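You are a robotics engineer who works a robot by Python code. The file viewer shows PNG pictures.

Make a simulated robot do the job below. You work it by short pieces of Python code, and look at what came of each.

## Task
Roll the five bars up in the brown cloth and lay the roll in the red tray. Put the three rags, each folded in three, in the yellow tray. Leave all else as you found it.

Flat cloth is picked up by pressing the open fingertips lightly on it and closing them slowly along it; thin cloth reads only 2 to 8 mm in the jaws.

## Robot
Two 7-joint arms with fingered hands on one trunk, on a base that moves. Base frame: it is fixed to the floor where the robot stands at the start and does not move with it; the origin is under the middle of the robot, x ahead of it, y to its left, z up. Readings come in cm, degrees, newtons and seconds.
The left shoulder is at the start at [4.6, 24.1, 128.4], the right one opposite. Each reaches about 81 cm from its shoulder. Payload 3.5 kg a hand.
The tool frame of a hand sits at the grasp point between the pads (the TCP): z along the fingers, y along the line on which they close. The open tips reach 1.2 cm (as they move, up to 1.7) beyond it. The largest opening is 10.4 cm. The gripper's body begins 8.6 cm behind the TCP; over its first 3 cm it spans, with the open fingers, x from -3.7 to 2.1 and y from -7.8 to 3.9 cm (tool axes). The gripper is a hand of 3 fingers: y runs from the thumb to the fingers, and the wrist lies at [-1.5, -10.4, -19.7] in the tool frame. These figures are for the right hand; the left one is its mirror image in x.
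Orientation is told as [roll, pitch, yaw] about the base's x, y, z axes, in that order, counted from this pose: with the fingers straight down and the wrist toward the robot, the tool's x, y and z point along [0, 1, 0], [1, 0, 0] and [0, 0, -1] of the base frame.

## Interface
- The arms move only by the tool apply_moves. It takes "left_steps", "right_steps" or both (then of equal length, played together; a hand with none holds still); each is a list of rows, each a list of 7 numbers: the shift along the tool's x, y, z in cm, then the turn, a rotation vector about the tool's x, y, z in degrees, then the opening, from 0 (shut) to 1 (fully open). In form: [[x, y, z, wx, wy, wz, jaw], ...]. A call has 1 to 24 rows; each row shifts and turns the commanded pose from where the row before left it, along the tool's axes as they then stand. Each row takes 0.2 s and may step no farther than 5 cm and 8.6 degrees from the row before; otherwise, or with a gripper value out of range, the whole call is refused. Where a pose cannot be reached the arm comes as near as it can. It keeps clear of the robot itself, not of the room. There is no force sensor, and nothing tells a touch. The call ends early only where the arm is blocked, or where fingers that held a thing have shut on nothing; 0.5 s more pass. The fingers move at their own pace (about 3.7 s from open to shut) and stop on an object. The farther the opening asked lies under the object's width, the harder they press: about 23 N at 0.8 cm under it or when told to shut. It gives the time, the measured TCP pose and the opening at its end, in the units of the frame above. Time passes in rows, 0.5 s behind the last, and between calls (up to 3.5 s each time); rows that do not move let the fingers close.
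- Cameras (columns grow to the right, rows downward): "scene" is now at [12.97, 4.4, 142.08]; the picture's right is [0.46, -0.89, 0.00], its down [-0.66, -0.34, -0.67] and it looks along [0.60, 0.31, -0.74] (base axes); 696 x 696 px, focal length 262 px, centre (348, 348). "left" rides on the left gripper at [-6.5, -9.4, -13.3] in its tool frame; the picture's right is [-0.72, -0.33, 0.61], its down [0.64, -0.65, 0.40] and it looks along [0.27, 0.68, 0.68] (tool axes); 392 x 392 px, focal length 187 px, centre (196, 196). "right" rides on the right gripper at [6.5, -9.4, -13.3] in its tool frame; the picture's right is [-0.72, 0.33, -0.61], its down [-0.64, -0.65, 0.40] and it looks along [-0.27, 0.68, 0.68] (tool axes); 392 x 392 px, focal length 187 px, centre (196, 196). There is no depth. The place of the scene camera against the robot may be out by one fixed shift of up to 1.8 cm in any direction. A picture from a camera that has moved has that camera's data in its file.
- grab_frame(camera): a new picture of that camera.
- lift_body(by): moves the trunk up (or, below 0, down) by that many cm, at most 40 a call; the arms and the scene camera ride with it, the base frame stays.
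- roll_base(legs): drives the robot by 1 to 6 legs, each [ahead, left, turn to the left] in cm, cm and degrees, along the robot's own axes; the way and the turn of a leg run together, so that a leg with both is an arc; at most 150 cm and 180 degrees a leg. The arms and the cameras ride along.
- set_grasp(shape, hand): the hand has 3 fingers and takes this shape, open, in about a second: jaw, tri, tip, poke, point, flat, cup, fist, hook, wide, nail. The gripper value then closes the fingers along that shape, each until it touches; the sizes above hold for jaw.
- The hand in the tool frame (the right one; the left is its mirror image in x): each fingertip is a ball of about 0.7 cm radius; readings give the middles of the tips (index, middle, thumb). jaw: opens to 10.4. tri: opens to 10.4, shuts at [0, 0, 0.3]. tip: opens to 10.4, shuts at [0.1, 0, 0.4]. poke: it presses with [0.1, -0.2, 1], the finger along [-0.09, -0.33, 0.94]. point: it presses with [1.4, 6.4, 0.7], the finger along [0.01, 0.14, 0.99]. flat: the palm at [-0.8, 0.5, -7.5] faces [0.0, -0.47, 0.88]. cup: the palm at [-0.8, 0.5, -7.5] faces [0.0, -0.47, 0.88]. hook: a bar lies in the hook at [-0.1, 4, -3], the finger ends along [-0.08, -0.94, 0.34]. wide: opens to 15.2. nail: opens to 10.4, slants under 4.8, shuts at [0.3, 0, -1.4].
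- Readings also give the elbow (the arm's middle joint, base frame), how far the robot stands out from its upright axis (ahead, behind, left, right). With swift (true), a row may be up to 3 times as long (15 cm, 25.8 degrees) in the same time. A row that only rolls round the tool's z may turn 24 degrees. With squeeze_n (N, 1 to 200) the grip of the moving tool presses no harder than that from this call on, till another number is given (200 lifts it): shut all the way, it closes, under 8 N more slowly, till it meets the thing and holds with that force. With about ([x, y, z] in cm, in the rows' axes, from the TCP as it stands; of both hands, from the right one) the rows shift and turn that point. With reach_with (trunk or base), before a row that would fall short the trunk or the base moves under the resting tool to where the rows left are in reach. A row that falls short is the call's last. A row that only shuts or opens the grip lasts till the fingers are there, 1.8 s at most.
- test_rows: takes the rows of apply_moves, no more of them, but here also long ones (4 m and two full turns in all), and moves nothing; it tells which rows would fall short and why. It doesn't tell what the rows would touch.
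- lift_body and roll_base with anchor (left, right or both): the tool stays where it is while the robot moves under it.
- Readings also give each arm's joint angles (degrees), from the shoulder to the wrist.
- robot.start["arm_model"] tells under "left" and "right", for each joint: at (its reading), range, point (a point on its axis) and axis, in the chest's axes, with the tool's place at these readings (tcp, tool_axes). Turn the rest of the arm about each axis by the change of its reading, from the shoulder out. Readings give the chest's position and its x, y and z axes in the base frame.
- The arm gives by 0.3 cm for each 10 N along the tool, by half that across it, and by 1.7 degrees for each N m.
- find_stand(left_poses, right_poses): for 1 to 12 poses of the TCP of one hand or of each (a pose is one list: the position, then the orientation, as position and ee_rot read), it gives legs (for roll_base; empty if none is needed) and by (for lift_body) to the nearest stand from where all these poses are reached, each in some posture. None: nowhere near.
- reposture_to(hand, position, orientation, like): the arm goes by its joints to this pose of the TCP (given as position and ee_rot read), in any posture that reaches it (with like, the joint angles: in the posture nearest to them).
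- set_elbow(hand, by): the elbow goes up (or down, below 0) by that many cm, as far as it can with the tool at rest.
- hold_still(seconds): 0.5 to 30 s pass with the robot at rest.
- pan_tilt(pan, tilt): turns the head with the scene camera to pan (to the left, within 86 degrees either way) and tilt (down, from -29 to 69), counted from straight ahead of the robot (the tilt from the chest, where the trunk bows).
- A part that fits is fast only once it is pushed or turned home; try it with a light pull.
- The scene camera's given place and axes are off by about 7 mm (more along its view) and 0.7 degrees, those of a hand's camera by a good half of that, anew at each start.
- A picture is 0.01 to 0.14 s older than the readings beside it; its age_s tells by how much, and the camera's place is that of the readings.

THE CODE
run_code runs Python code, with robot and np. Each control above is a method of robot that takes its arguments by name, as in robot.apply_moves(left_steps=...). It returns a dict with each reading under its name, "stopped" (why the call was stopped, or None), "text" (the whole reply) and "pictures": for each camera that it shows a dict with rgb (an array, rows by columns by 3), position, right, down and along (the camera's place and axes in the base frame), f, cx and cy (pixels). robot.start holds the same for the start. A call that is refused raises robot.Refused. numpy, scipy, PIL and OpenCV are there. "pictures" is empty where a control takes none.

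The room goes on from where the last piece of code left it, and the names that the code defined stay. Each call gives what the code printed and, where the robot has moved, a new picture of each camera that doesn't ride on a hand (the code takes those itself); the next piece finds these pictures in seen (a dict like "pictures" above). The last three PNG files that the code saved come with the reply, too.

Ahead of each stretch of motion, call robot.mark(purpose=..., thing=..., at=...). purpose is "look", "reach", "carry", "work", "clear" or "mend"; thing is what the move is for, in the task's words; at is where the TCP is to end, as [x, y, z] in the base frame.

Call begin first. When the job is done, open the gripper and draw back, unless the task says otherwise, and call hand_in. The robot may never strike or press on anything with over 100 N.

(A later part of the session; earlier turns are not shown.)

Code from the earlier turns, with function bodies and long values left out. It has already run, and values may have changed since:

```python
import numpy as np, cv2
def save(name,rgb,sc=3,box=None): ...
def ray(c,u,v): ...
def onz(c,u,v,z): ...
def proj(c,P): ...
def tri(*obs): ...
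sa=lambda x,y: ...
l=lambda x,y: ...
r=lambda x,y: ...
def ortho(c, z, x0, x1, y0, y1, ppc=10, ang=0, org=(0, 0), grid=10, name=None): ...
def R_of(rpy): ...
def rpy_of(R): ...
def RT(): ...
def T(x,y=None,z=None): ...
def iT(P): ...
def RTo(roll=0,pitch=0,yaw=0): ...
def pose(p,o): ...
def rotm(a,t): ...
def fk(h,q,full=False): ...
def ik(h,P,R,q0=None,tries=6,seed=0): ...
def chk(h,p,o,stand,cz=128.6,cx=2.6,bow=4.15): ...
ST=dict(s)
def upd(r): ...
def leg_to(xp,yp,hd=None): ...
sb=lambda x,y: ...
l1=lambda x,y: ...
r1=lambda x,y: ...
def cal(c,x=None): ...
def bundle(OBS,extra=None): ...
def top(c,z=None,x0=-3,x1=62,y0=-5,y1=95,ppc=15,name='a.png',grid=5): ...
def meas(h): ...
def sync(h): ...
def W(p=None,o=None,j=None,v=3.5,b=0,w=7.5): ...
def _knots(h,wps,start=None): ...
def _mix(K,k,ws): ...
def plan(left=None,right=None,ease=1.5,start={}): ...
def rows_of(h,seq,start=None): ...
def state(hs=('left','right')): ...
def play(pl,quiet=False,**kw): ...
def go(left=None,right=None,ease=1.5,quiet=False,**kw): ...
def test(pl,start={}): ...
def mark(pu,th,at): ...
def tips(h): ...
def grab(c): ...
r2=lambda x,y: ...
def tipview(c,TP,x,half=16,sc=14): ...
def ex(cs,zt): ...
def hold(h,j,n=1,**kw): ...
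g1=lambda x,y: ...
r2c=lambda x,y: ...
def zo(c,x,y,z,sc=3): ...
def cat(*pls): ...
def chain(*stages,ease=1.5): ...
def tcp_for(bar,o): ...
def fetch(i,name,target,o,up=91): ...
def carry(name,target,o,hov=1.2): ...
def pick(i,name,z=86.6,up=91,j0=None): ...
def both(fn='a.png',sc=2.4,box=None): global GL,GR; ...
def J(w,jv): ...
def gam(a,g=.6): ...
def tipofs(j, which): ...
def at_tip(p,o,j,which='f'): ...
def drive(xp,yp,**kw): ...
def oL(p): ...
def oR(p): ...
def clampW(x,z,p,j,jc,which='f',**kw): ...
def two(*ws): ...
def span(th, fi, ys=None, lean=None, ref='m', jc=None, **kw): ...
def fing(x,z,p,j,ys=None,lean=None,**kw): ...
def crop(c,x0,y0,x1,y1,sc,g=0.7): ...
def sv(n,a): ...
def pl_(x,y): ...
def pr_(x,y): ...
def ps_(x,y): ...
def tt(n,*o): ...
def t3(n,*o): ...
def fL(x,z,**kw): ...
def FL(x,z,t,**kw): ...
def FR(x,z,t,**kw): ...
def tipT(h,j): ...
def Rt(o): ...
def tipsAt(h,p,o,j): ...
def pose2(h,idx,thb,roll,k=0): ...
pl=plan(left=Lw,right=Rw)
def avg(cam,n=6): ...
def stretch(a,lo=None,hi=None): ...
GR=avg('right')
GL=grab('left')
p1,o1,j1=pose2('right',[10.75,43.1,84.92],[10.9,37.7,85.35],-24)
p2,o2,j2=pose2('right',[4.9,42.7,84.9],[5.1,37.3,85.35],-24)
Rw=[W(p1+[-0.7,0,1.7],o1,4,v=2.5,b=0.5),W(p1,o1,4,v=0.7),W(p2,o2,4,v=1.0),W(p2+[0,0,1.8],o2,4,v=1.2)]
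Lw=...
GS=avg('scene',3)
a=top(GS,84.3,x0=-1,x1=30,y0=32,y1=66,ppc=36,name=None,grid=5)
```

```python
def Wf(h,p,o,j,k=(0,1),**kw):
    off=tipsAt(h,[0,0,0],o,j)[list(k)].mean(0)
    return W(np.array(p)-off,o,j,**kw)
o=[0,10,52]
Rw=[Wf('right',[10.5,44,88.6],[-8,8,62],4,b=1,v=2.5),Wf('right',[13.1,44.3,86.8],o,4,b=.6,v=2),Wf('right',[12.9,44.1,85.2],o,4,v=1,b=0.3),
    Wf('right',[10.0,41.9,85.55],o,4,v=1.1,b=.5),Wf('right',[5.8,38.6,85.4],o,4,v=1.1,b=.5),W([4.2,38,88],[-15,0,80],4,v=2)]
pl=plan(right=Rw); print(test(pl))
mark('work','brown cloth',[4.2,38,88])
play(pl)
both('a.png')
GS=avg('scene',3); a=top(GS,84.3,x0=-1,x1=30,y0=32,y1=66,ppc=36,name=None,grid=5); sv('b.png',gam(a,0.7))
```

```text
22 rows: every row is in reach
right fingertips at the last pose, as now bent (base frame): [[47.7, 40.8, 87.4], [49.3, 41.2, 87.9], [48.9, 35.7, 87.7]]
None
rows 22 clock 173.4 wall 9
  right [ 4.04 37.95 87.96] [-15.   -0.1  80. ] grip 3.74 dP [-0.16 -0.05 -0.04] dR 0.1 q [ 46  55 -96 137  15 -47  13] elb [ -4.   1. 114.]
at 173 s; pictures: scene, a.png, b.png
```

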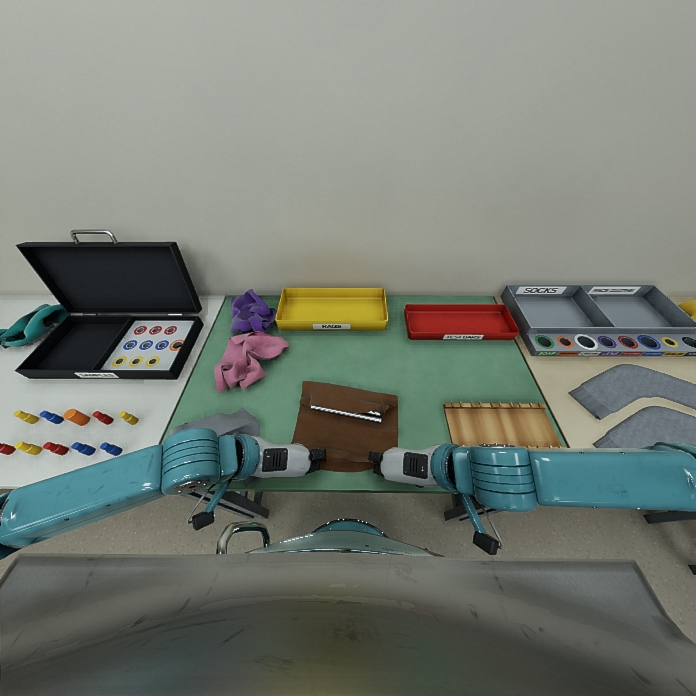

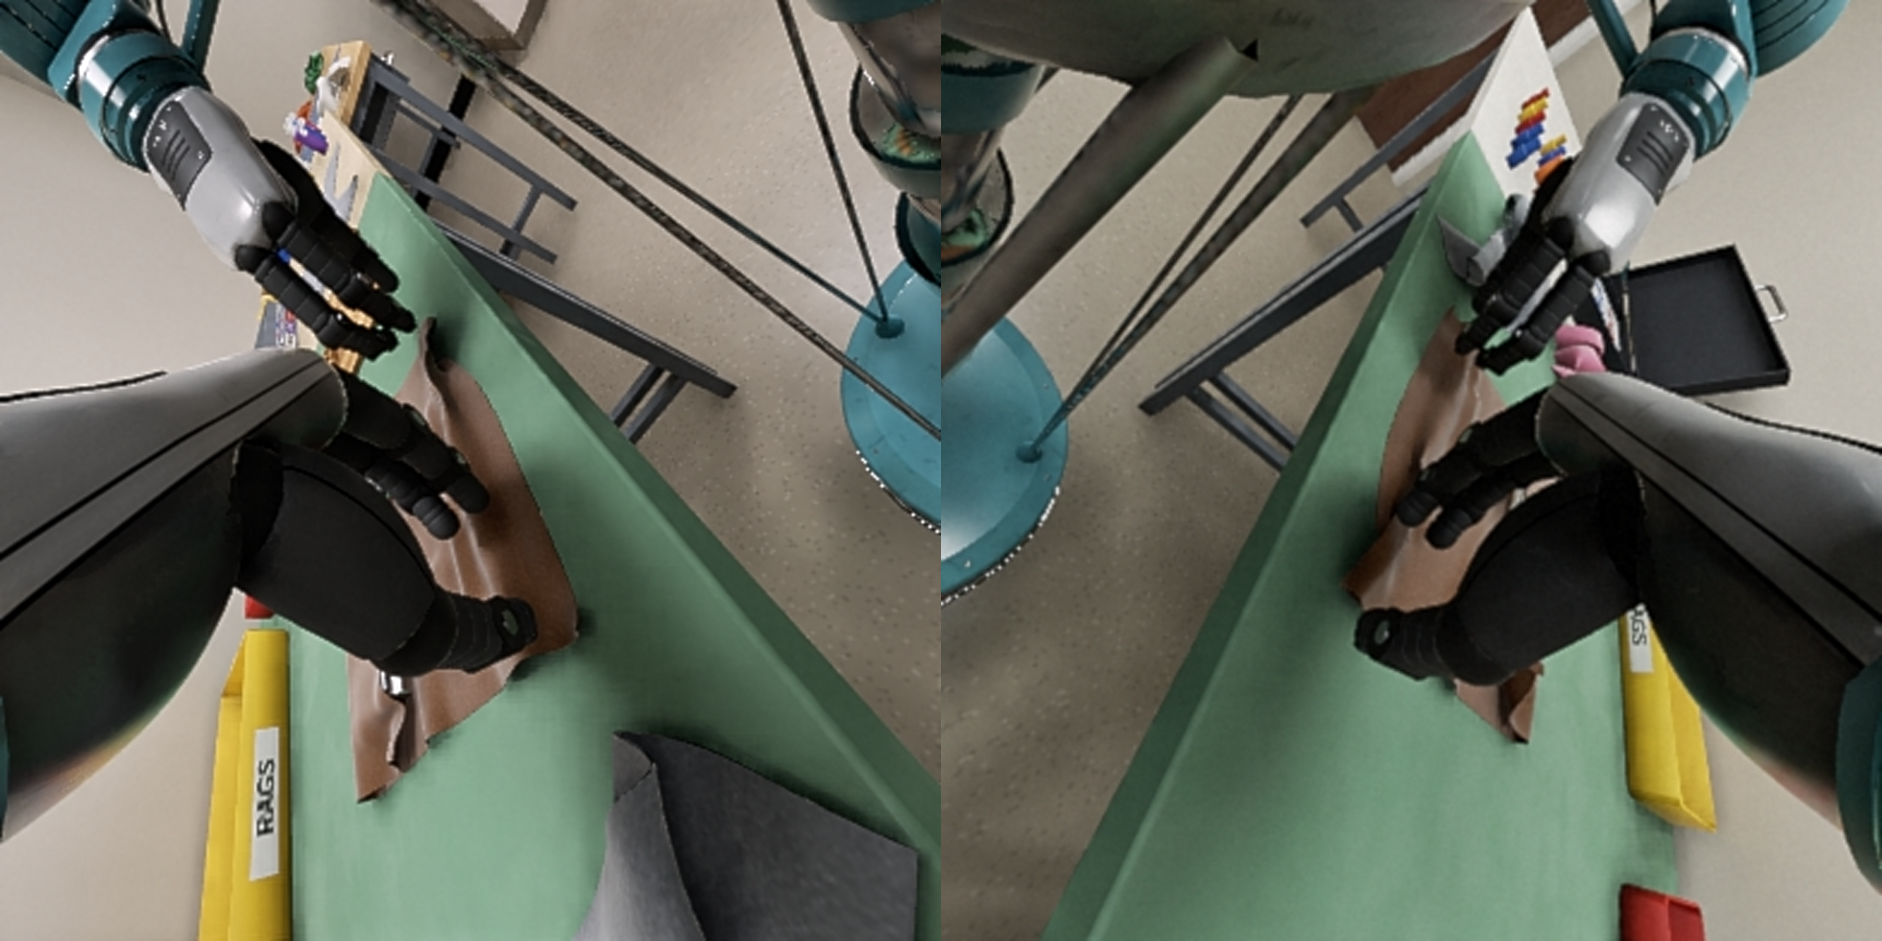

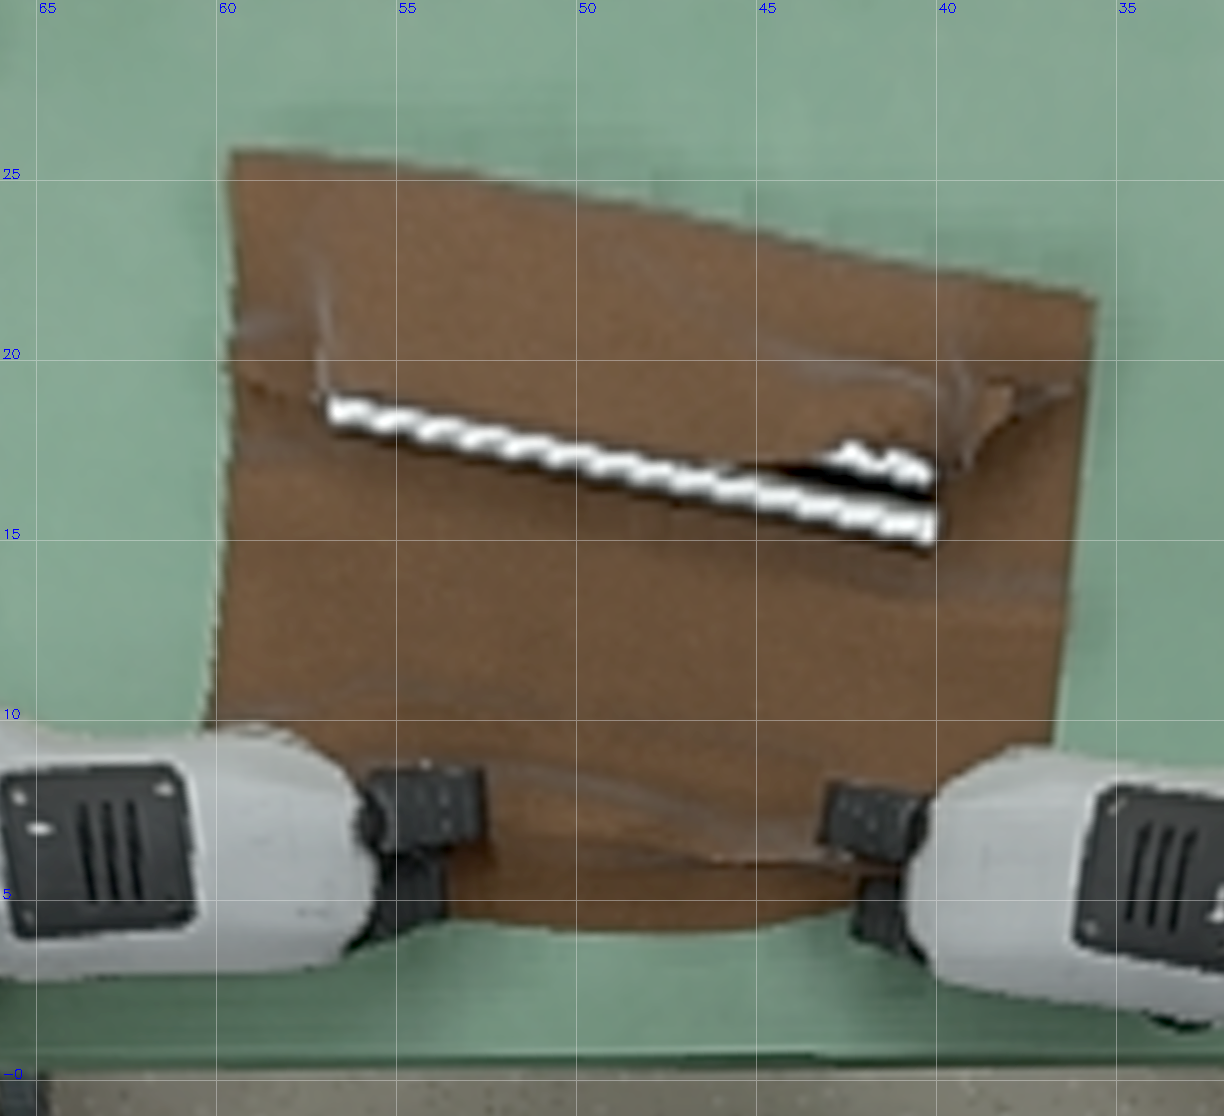

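```python
GL=avg('left',4);GR=avg('right',4)
sv('a.png',crop(GL,150,115,250,290,7,0.55))
sv('b.png',crop(GR,150,115,250,290,7,0.55))
print(tips('left'),tips('right'))
```

```text
[[ 5.34618097 54.78260342 86.81882448]
 [ 6.88029693 54.80930544 87.36907463]
 [ 5.87008604 60.24963142 86.83952089]] [[ 3.97492643 40.65907636 87.43901844]
 [ 5.65592246 40.44311982 87.88243146]
 [ 3.63999558 35.09230305 87.64139479]]
at 173 s; pictures: a.png, b.png
```

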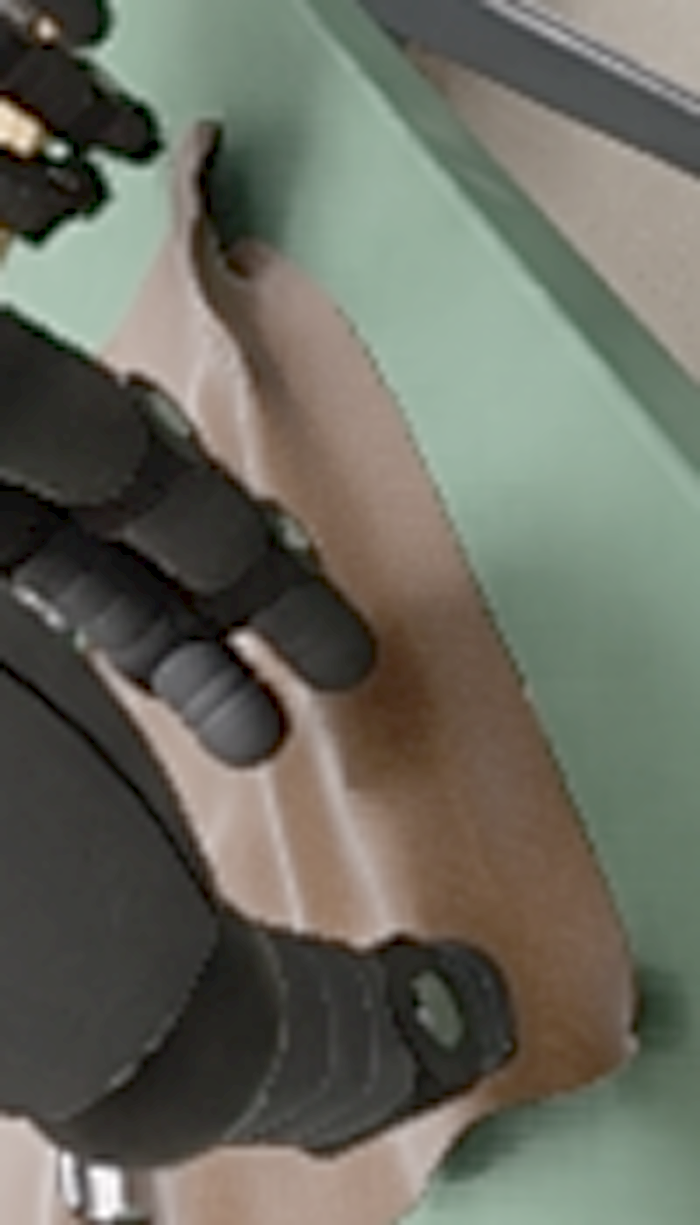

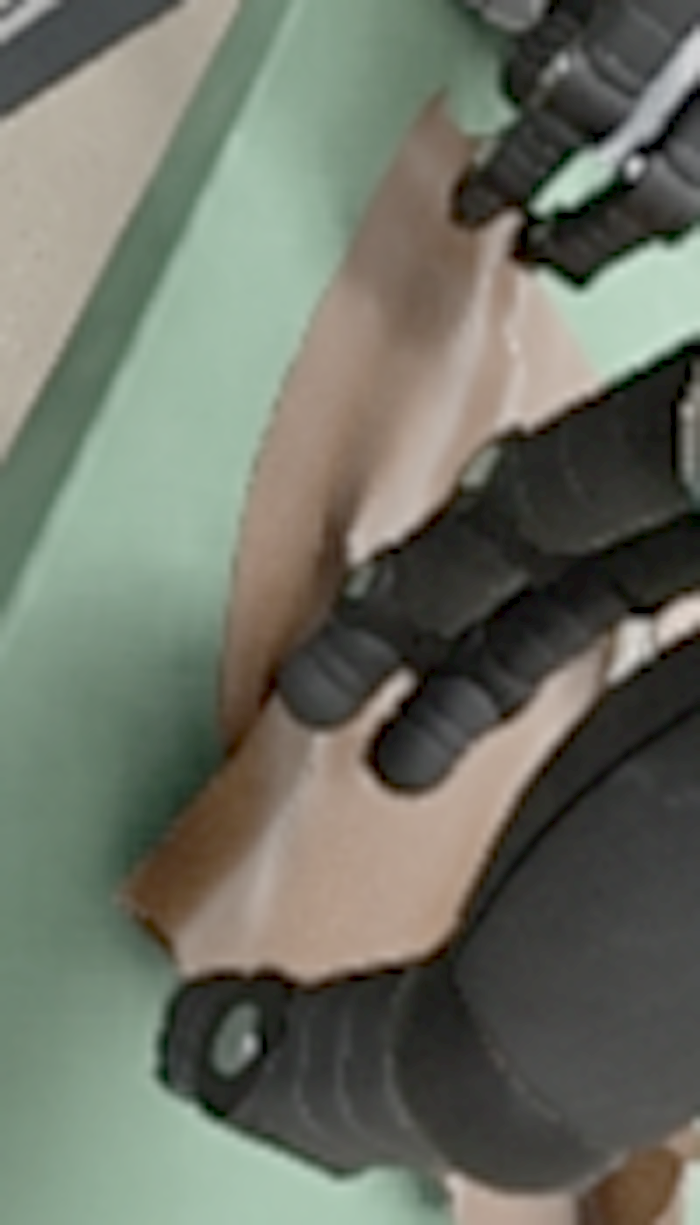

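```python
cl,cr=cal(GL),cal(GR)
def pl_(x,y): return (cl,150+(x+.5)/7-.5,115+(y+.5)/7-.5)
def pr_(x,y): return (cr,150+(x+.5)/7-.5,115+(y+.5)/7-.5)
t3('R corner',pl_(208,122),pr_(118,900))
t3('R notch',pl_(243,240),pr_(228,765))
t3('L corner',pl_(633,1045),pr_(442,92))
for q in [(300,270),(380,360),(470,570),(560,790),(620,930),(633,1045),(600,1080),(490,1110),(420,1205)]:
    c,u,v=pl_(*q); print(q,np.round(iT(onz(c,u,v,84.3)),2))
for q in [(222,700),(240,520),(310,310),(390,165),(165,980),(440,1180)]:
    c,u,v=pr_(*q); print('R',q,np.round(iT(onz(c,u,v,84.3)),2))
a=top(GS,85.4,x0=8,x1=30,y0=32,y1=66,ppc=36,name='a.png',grid=5)
```

```text
R corner [ 4.02 37.42 84.69] [0.1, 0.1]
R notch [ 5.41 40.65 84.18] [0.1, 0.1]
L corner [ 5.48 60.71 84.32] [0.07, 0.07]
(300, 270) [ 4.22 44.09 84.3 ]
(380, 360) [ 3.66 48.33 84.3 ]
(470, 570) [ 4.22 53.47 84.3 ]
(560, 790) [ 4.72 57.44 84.3 ]
(620, 930) [ 4.94 59.51 84.3 ]
(633, 1045) [ 5.59 60.68 84.3 ]
(600, 1080) [ 6.31 60.71 84.3 ]
(490, 1110) [ 8.34 59.95 84.3 ]
(420, 1205) [10.41 60.19 84.3 ]
R (222, 700) [ 4.87 41.53 84.3 ]
R (240, 520) [ 3.95 44.76 84.3 ]
R (310, 310) [ 3.81 50.33 84.3 ]
R (390, 165) [ 4.56 56.34 84.3 ]
R (165, 980) [ 5.54 36.97 84.3 ]
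R (440, 1180) [13.28 36.69 84.3 ]
at 173 s; pictures: a.png
```

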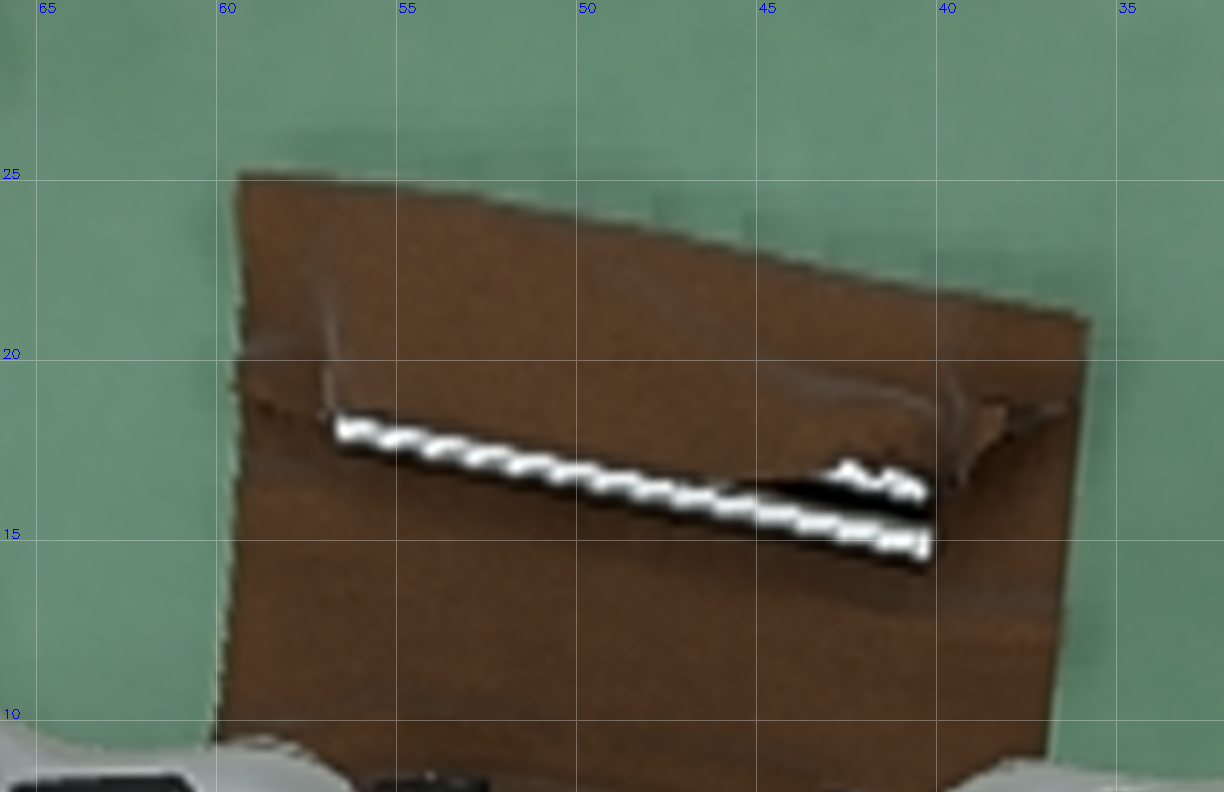

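```python
print(ST.get('text','')[:1500] if isinstance(ST,dict) else '')
for st in [(-17,48.4),(-15,48.4),(-13,48.4)]:
    print(st)
    for t in (30,40):
        chk('left',[27.7,54.3,86.3],[-t,0,-100],st); chk('right',[25.1,40.4,86.3],[t,0,80],st)
for st in [(-15,16.5)]:
    chk('left',[46.5,26,86.5],[0,0,0],st); chk('right',[46.5,6,86.5],[0,0,0],st)
    chk('left',[19.5,58,85.3],[0,0,-10],(-15,48.4)); chk('right',[17,38,85.3],[0,0,-10],(-15,48.4))
```

```text
clock: 0.0
left_position: [38.37, 37.16, 108.58]
left_ee_rot: [-0.1, 0.0, -0.1]
left_grip_width: 10.37
left_shape: jaw
left_fingertips: [[-0.61, 5.78, 0.29], [1.08, 5.9, 0.39], [0.0, -5.9, 0.19]]
left_joint angles: [-6.6, 71.0, 20.9, 135.1, 60.7, -80.0, 36.6]
left_elbow: [5.6, 52.9, 119.2]
right_position: [46.75, -6.9, 105.98]
right_ee_rot: [0.0, 0.0, 0.0]
right_grip_width: 10.37
right_shape: jaw
right_fingertips: [[0.59, 5.77, 0.36], [-1.11, 5.87, 0.44], [0.05, -5.82, 0.12]]
right_joint angles: [75.3, 27.2, -74.7, 116.5, 40.3, -97.7, 78.7]
right_elbow: [31.4, -35.4, 120.1]
trunk travel left (down, up): [-38.0, 37.4]
robot x, y, heading: [-0.19, 0.2, 0.0]
stands out: [54.0, 24.0, 60.0, 42.0]
chest position: [2.61, 0.0, 128.59]
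chest axes: [[0.9974, 0.0, -0.0724], [0.0, 1.0, 0.0], [0.0724, 0.0, 0.9974]]
head pan, tilt: [27.1, 47.7]
(-17, 48.4)
left [27.7, 54.3, 86.3] [-30, 0, -100] err 1.12 [ 68.  -4. -92.  12. -55.  89.  98.] elbow [ 14.  68. 115.]
right [25.1, 40.4, 86.3] [30, 0, 80] err 0.00 [ 53.  21. -63.  58. 101. -75. -50.] elbow [ 10.  16. 110.]
left [27.7, 54.3, 86.3] [-40, 0, -100] err 3.85 [  69.   -4. -103.   11.  -43.   92.  102.] elbow [ 14.  68. 115.]
right [25.1, 40.4, 86.3] [40, 0, 80] err 0.00 [ 56.  12. -62.  37. 105. -85. -56.] elbow [ 12.  20. 111.]
(-15, 48.4)
left [27.7, 54.3, 86.3] [-30, 0, -100] err 0.01 [ 63.   1. -69.  24. 102. -90. -75.] elbow [ 16.  70. 114.]
right [25.1, 40.4, 86.3] [30, 0, 80] err 0.00 [ 51.  25. -64.  66. 100. -73. -46.] elbow [ 11.  14. 110.]
left [27.7, 54.3, 86.3] [-40, 0, -100] err 2.43 [  68.   -4. -100.   11.  -46.   93.  102.] elbow [ 16.  67. 115.]
right [25.1, 40.4, 86.3] [40, 0, 80] err 0.00 [ 53.  18. -64.  49. 107. -82. -51.] elbow [ 13.  17. 110.]
(-13, 48.4)
left [27.7, 54.3, 86.3] [-30, 0, -100] err 0.00 [ 60.   9. -73.  42. 105. -86. -66.] elbow [ 17.  75. 112.]
right [25.1, 40.4, 86.3] [30, 0, 80] err 0.00 [ 48.  28. -64.  73.  99. -71. -43.] elbow [ 12.  13. 109.]
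left [27.7, 54.3, 86.3] [-40, 0, -100] err 1.02 [ 66.  -4. -97.  12. -50.  94. 103.] elbow [ 18.  67. 114.]
right [25.1, 40.4, 86.3] [40, 0, 80] err 0.00 [ 51.  22. -66.  59. 107. -79. -47.] elbow [ 14.  15. 110.]
left [46.5, 26, 86.5] [0, 0, 0] err 0.00 [ 57.  12. -66.  60.  23. -58.  52.] elbow [ 14.  44. 111.]
right [46.5, 6, 86.5] [0, 0, 0] err 0.00 [ 58.  14. -69.  61.  26. -57.  54.] elbow [ 14. -12. 112.]
left [19.5, 58, 85.3] [0, 0, -10] err 0.00 [ 13.  29. -54. 123.  -4. -79.  51.] elbow [ -5.  85. 102.]
right [17, 38, 85.3] [0, 0, -10] err 0.00 [ 12.  27. -61. 125. -16. -94.  72.] elbow [ -5.  13. 101.]
at 173 s; pictures: none, as the robot has not moved
```

```python
pL,oL1,jL=pose2('left',[4.95,54.7,84.9],[5.95,60.05,84.82],18)
pR,oR1,jR=pose2('right',[4.9,43.3,84.85],[5.4,37.9,84.85],-18)
print(pL,oL1,jL,pR,oR1,jR)
mark('reach','brown cloth',pL)
go(left=[W(pL+[0,0,0.9],oL1,4,v=1.5),W(pL,oL1,4,v=0.6)],right=[W(pR+[0,0,1.0],oR1,4,v=1.5),W(pR,oR1,4,v=0.6)])
print(tips('left'),tips('right'))
both('a.png')
```

```text
[ 5.62343765 57.36015484 85.29580271] [18, np.float64(-3.2117876120440907), np.float64(-94.69992735463359)] 3.9599260623029107 [ 5.32413579 40.6050758  85.28574759] [-18, np.float64(-2.3740945417452073), np.float64(89.38138058809082)] 3.939656760873564
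rows 6 clock 174.9 wall 4
  left [ 5.58 57.35 85.44] [ 18.1  -3.1 -94.7] grip 3.82 dP [-0.05 -0.01  0.14] dR 0.1 q [ 23  51 -67 126  41 -41 -34] elb [-10.  94. 109.]
  right [ 5.15 40.58 85.39] [-18.   -2.4  89.4] grip 3.9 dP [-0.17 -0.02  0.1 ] dR 0.0 q [ 48  50 -99 128  17 -38   5] elb [ -3.   3. 113.]
[[ 4.94304904 54.70587432 85.08103396]
 [ 6.49247799 54.60545036 85.57720426]
 [ 5.93118418 60.10808052 85.025742  ]] [[ 4.73702438 43.4014622  84.90040025]
 [ 6.34392198 43.31015651 85.48327535]
 [ 5.32003797 37.83635169 84.99172444]]
at 175 s; pictures: scene, a.png
```

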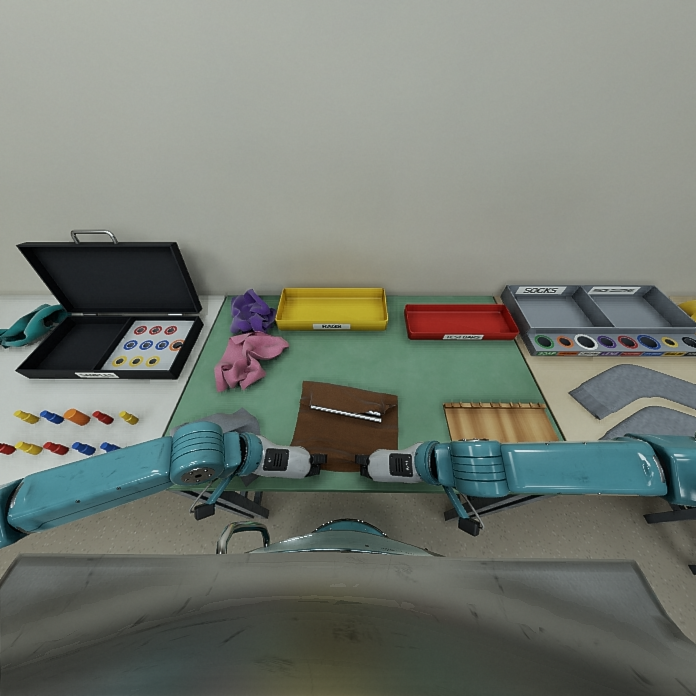

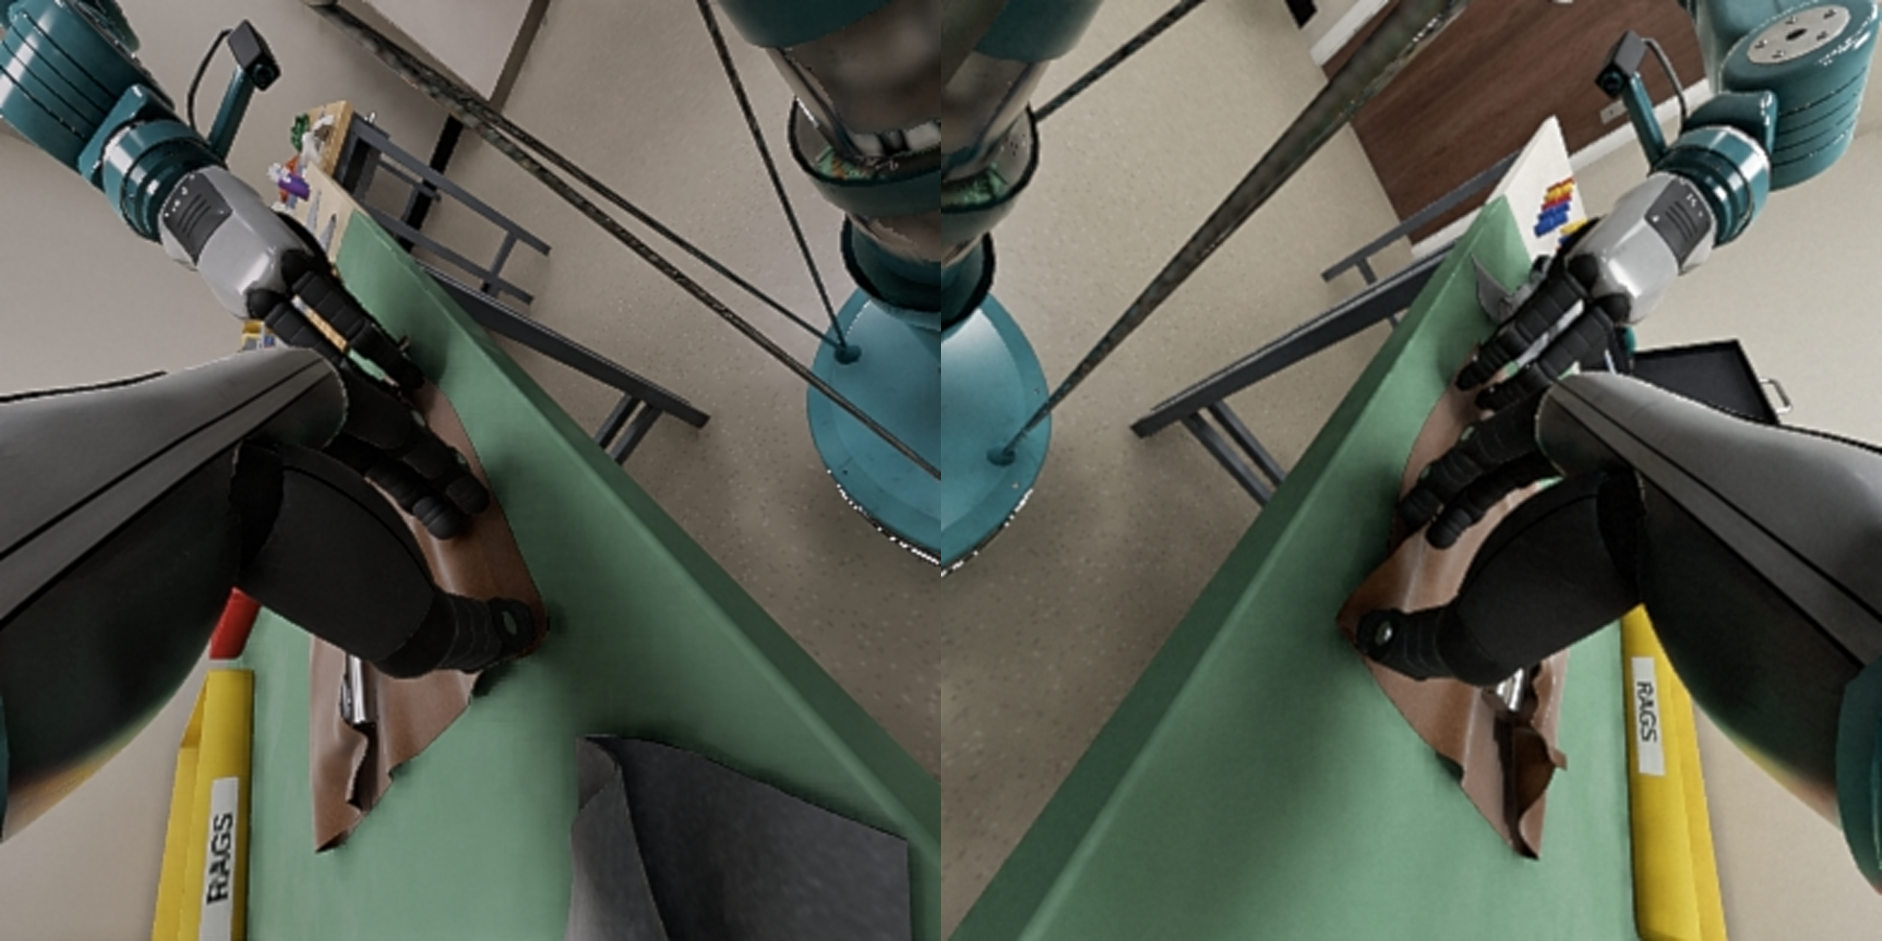

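```python
def shut_to_f(p,o,j0,dz=0):
    y=Rt(o)[:,1].copy(); y[2]=0; y/=np.linalg.norm(y)
    return np.array(p)+y*j0/2+[0,0,dz]
pL2=shut_to_f(pL,oL1,4,-0.03); pR2=shut_to_f(pR,oR1,4,-0.05)
pl=chain(dict(left=[J(W(pL2,oL1,0),0.3)],right=[J(W(pR2,oR1,0),0.3)]),dict(n=1,left=0,right=0))
play(pl)
print(tips('left'),tips('right'))
both('a.png')
```

```text
rows 16 clock 178.9 wall 12
  left [ 5.51 55.31 85.38] [ 18.1  -3.2 -94.7] grip 0.27 dP [ 0.05 -0.05  0.11] dR 0.1 q [ 23  47 -67 126  38 -44 -32] elb [ -9.  93. 108.]
  right [ 5.25 42.66 85.35] [-17.9  -2.4  89.3] grip 0.59 dP [-0.09  0.05  0.11] dR 0.1 q [ 48  46 -99 127  16 -40   7] elb [ -1.   5. 112.]
[[ 5.09129116 54.4477702  84.9064475 ]
 [ 6.56802429 54.83712337 85.59169443]
 [ 5.53217501 55.72765904 85.25873426]] [[ 4.77248724 43.57358864 84.89263228]
 [ 6.32374656 43.22899682 85.49748846]
 [ 5.07575841 42.24649143 85.18235558]]
at 179 s; pictures: scene, a.png
```

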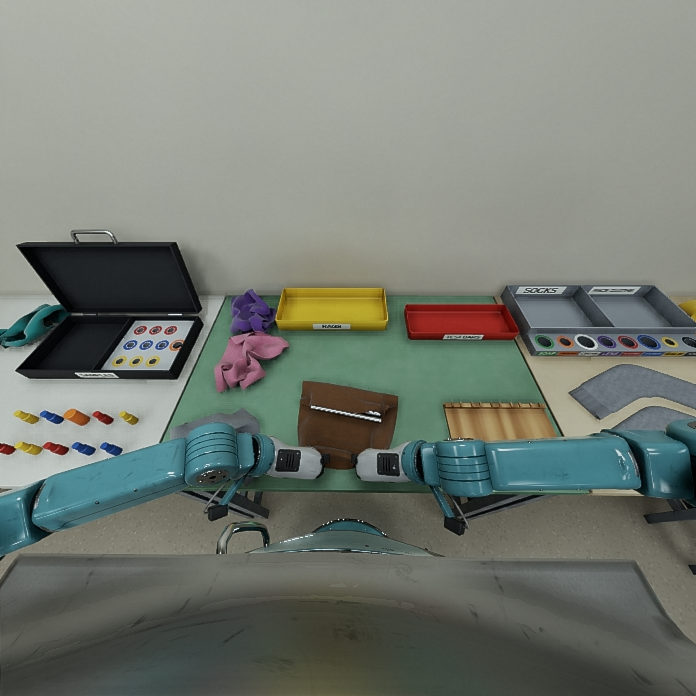

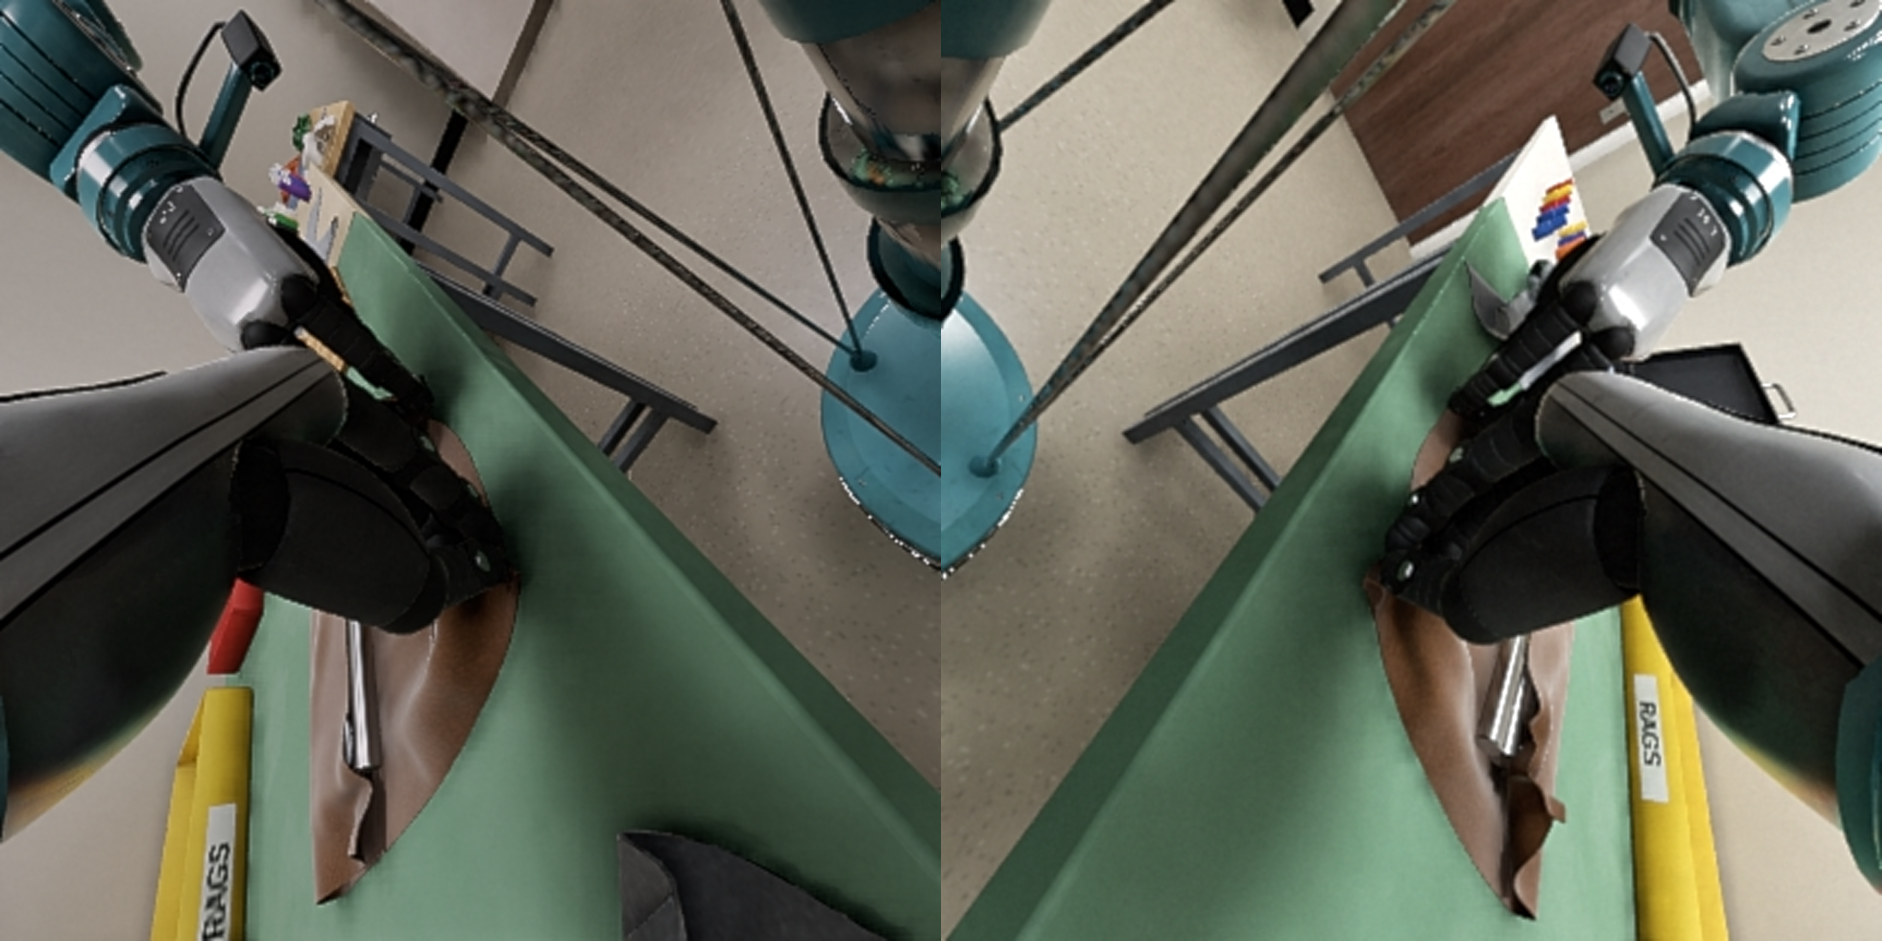

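```python
def pair(x,y,z,t,a,hs=6.35,j=0,**kw):
    s,c=np.sin(np.radians(a)),np.cos(np.radians(a))
    return (W([x+hs*s,y+hs*c,z],[t,-2.5,-90-a*0.6],j,**kw),W([x-hs*s,y-hs*c,z],[-t,-2.5,90-a*0.6],j,**kw))
ws=[pair(6.2,48.9,88.5,14,2,v=2,b=.8),pair(8.5,48.7,91.8,8,5,v=2,b=.8),pair(12,48.4,94,0,8,v=2)]
mark('work','brown cloth',[27.2,53.8,86.5])
go(left=[w[0] for w in ws],right=[w[1] for w in ws])
drive(-15.1,48.4)
state()
both('a.png')
GS=grab('scene'); sv('b.png',crop(GS,250,360,440,500,7))
```

```text
rows 8 clock 181.1 wall 14
  left [12.88 54.59 94.11] [ -0.1  -2.8 -94.8] grip 0.0 dP [-0.01 -0.1   0.11] dR 0.3 q [ 46  38 -60 113  77 -66 -36] elb [  0.  89. 111.]
  right [11.06 42.17 94.02] [ 0.  -2.4 85.2] grip 0.43 dP [-0.06  0.06  0.02] dR 0.1 q [  75   45 -100  122   71  -38   -8] elb [  5.   5. 120.]
base [-15.1  48.    0. ] 17.1 None [43.0, 24.0, 48.0, 50.0]
  left [19.93 54.24 94.03] [ -0.1  -2.8 -95.2] grip 0.0 dP [0. 0. 0.] dR 0.0 q [ 45  38 -61 113  77 -66 -36] elb [  7.  89. 111.]
  right [18.03 41.84 94.  ] [ 0.  -2.4 84.8] grip 0.43 dP [0. 0. 0.] dR 0.0 q [  75   45 -100  122   71  -38   -8] elb [ 11.   4. 120.]
  left [19.93 54.24 94.03] [ -0.1  -2.8 -95.2] grip 0.0 dP [0. 0. 0.] dR 0.0 q [ 45  38 -61 113  77 -66 -36] elb [  7.  89. 111.]
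  right [18.03 41.84 94.  ] [ 0.  -2.4 84.8] grip 0.43 dP [0. 0. 0.] dR 0.0 q [  75   45 -100  122   71  -38   -8] elb [ 11.   4. 120.]
at 183 s; pictures: scene, a.png, b.png
```

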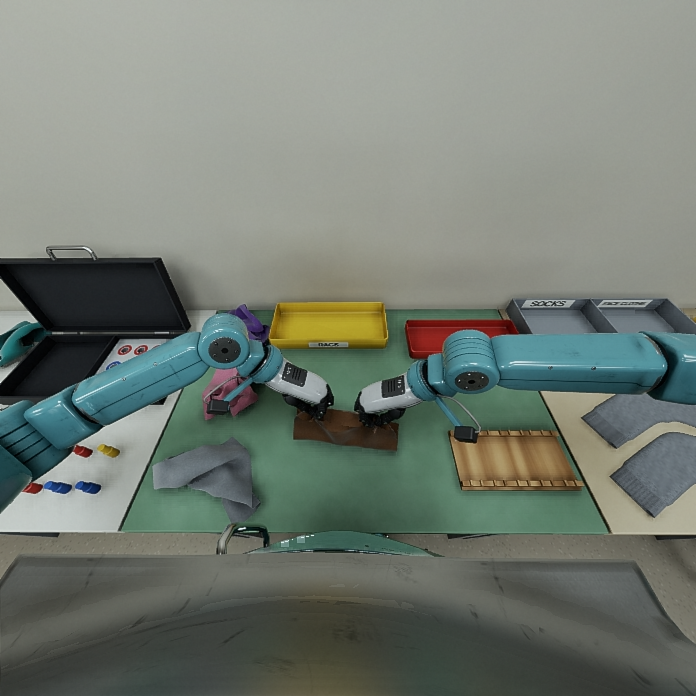

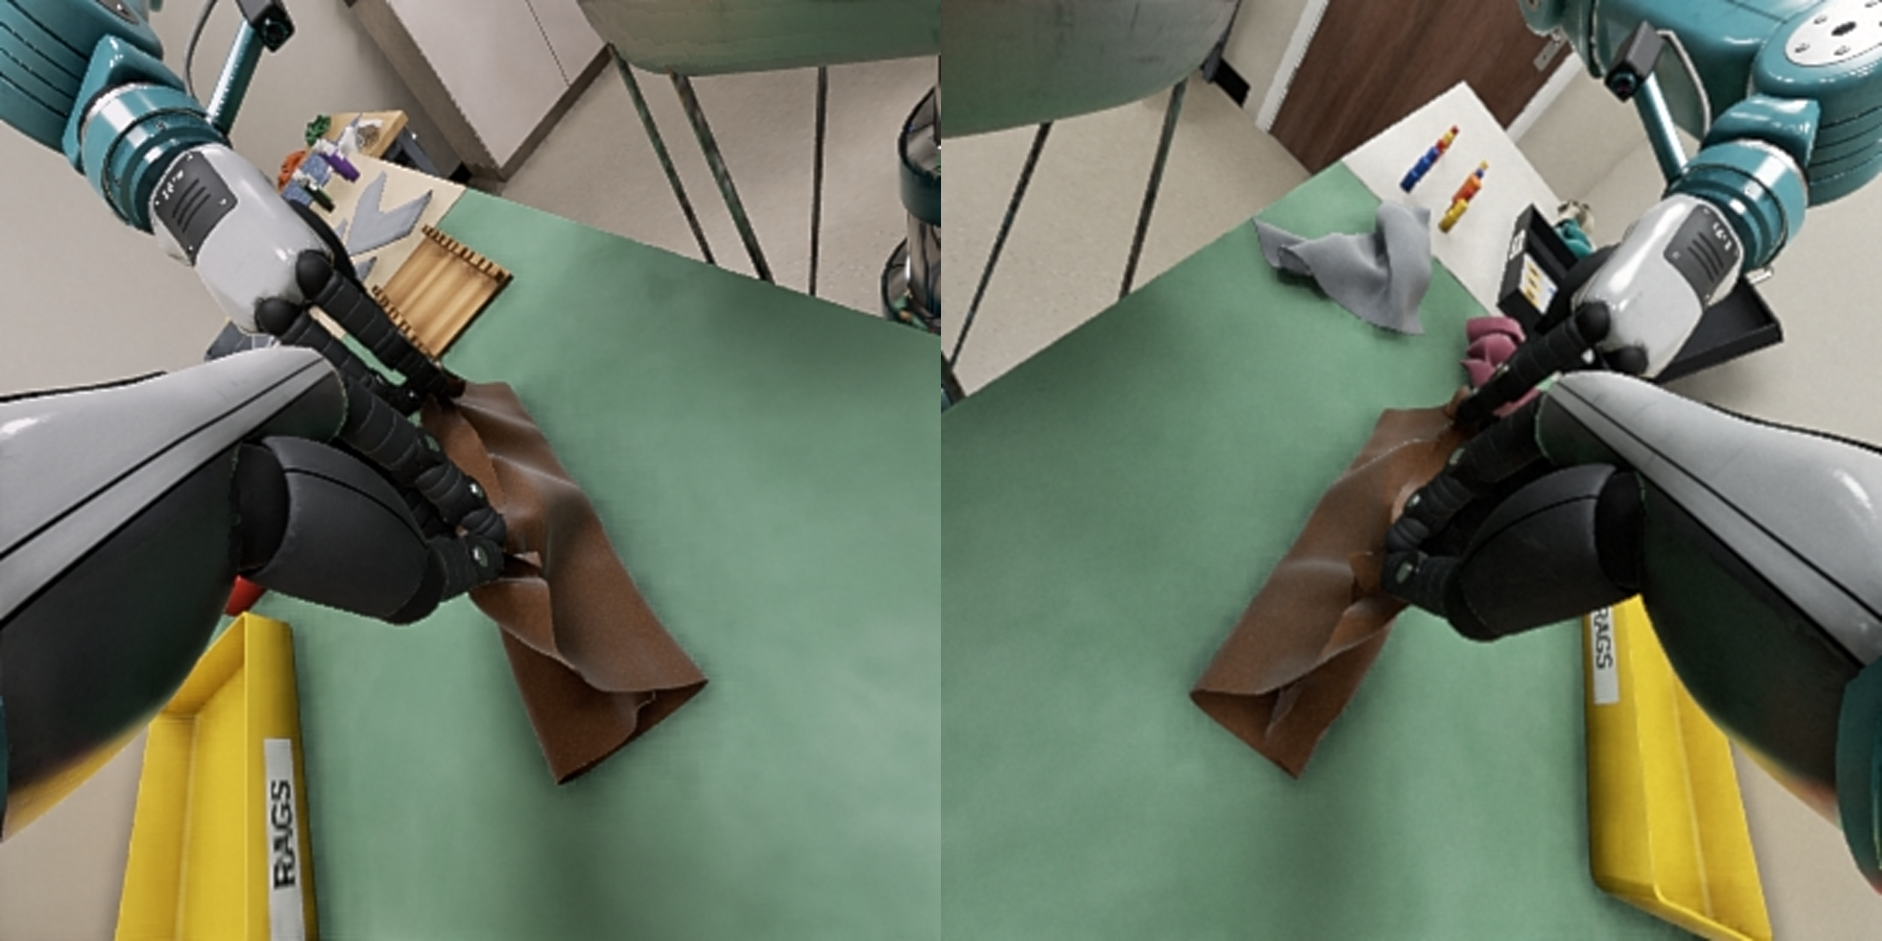

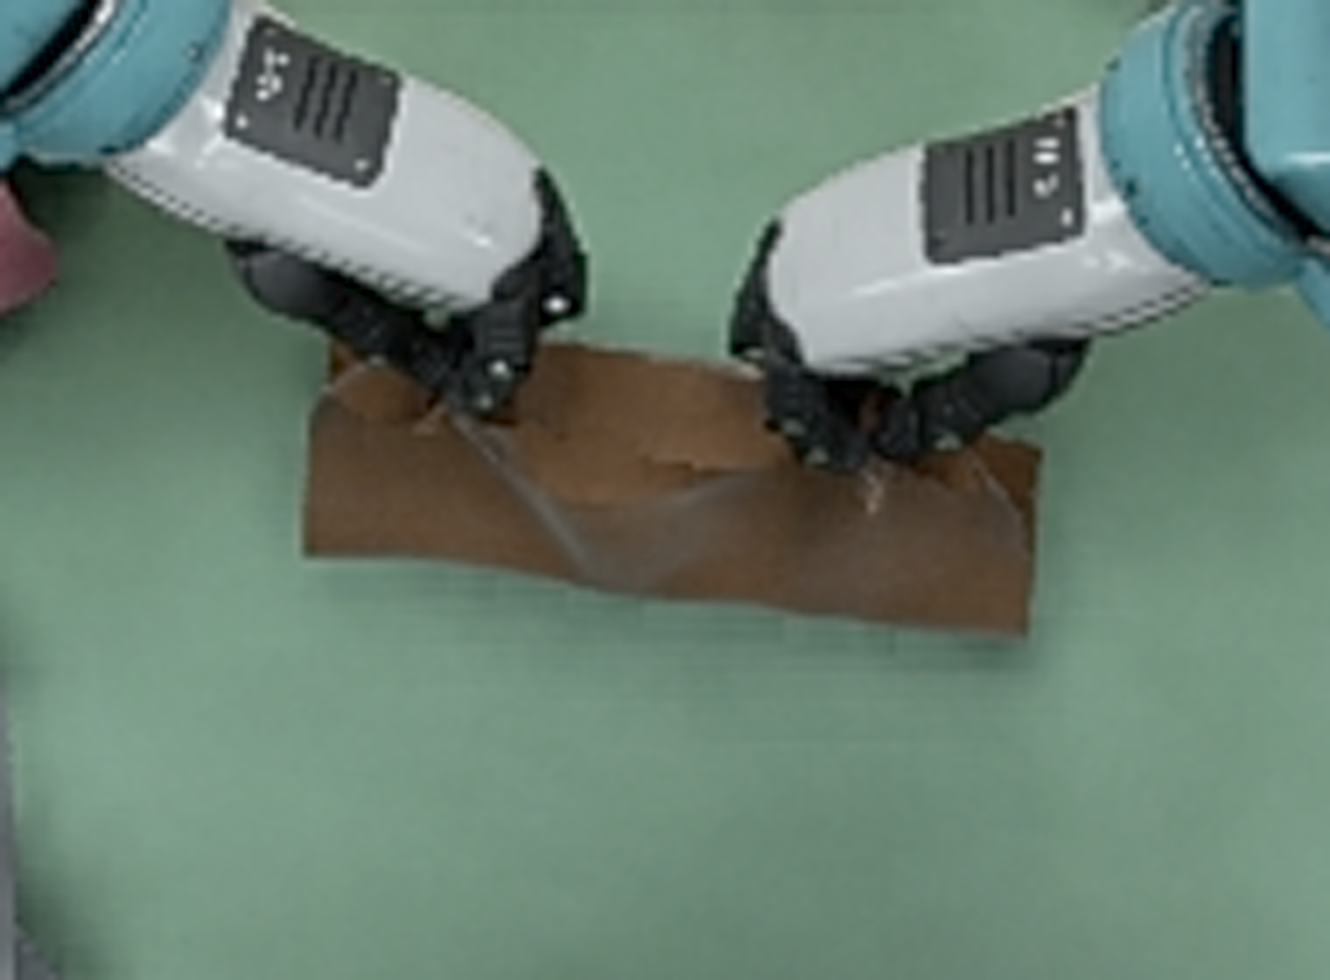

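```python
GL=avg('left',3);GR=avg('right',3);GS=avg('scene',4)
sv('a.png',crop(GL,160,145,305,335,7,0.55))
sv('b.png',crop(GR,95,155,240,335,7,0.55))
sv('c.png',crop(GS,288,400,405,455,12,0.6))
```

```text
at 187 s; pictures: a.png, b.png, c.png
```

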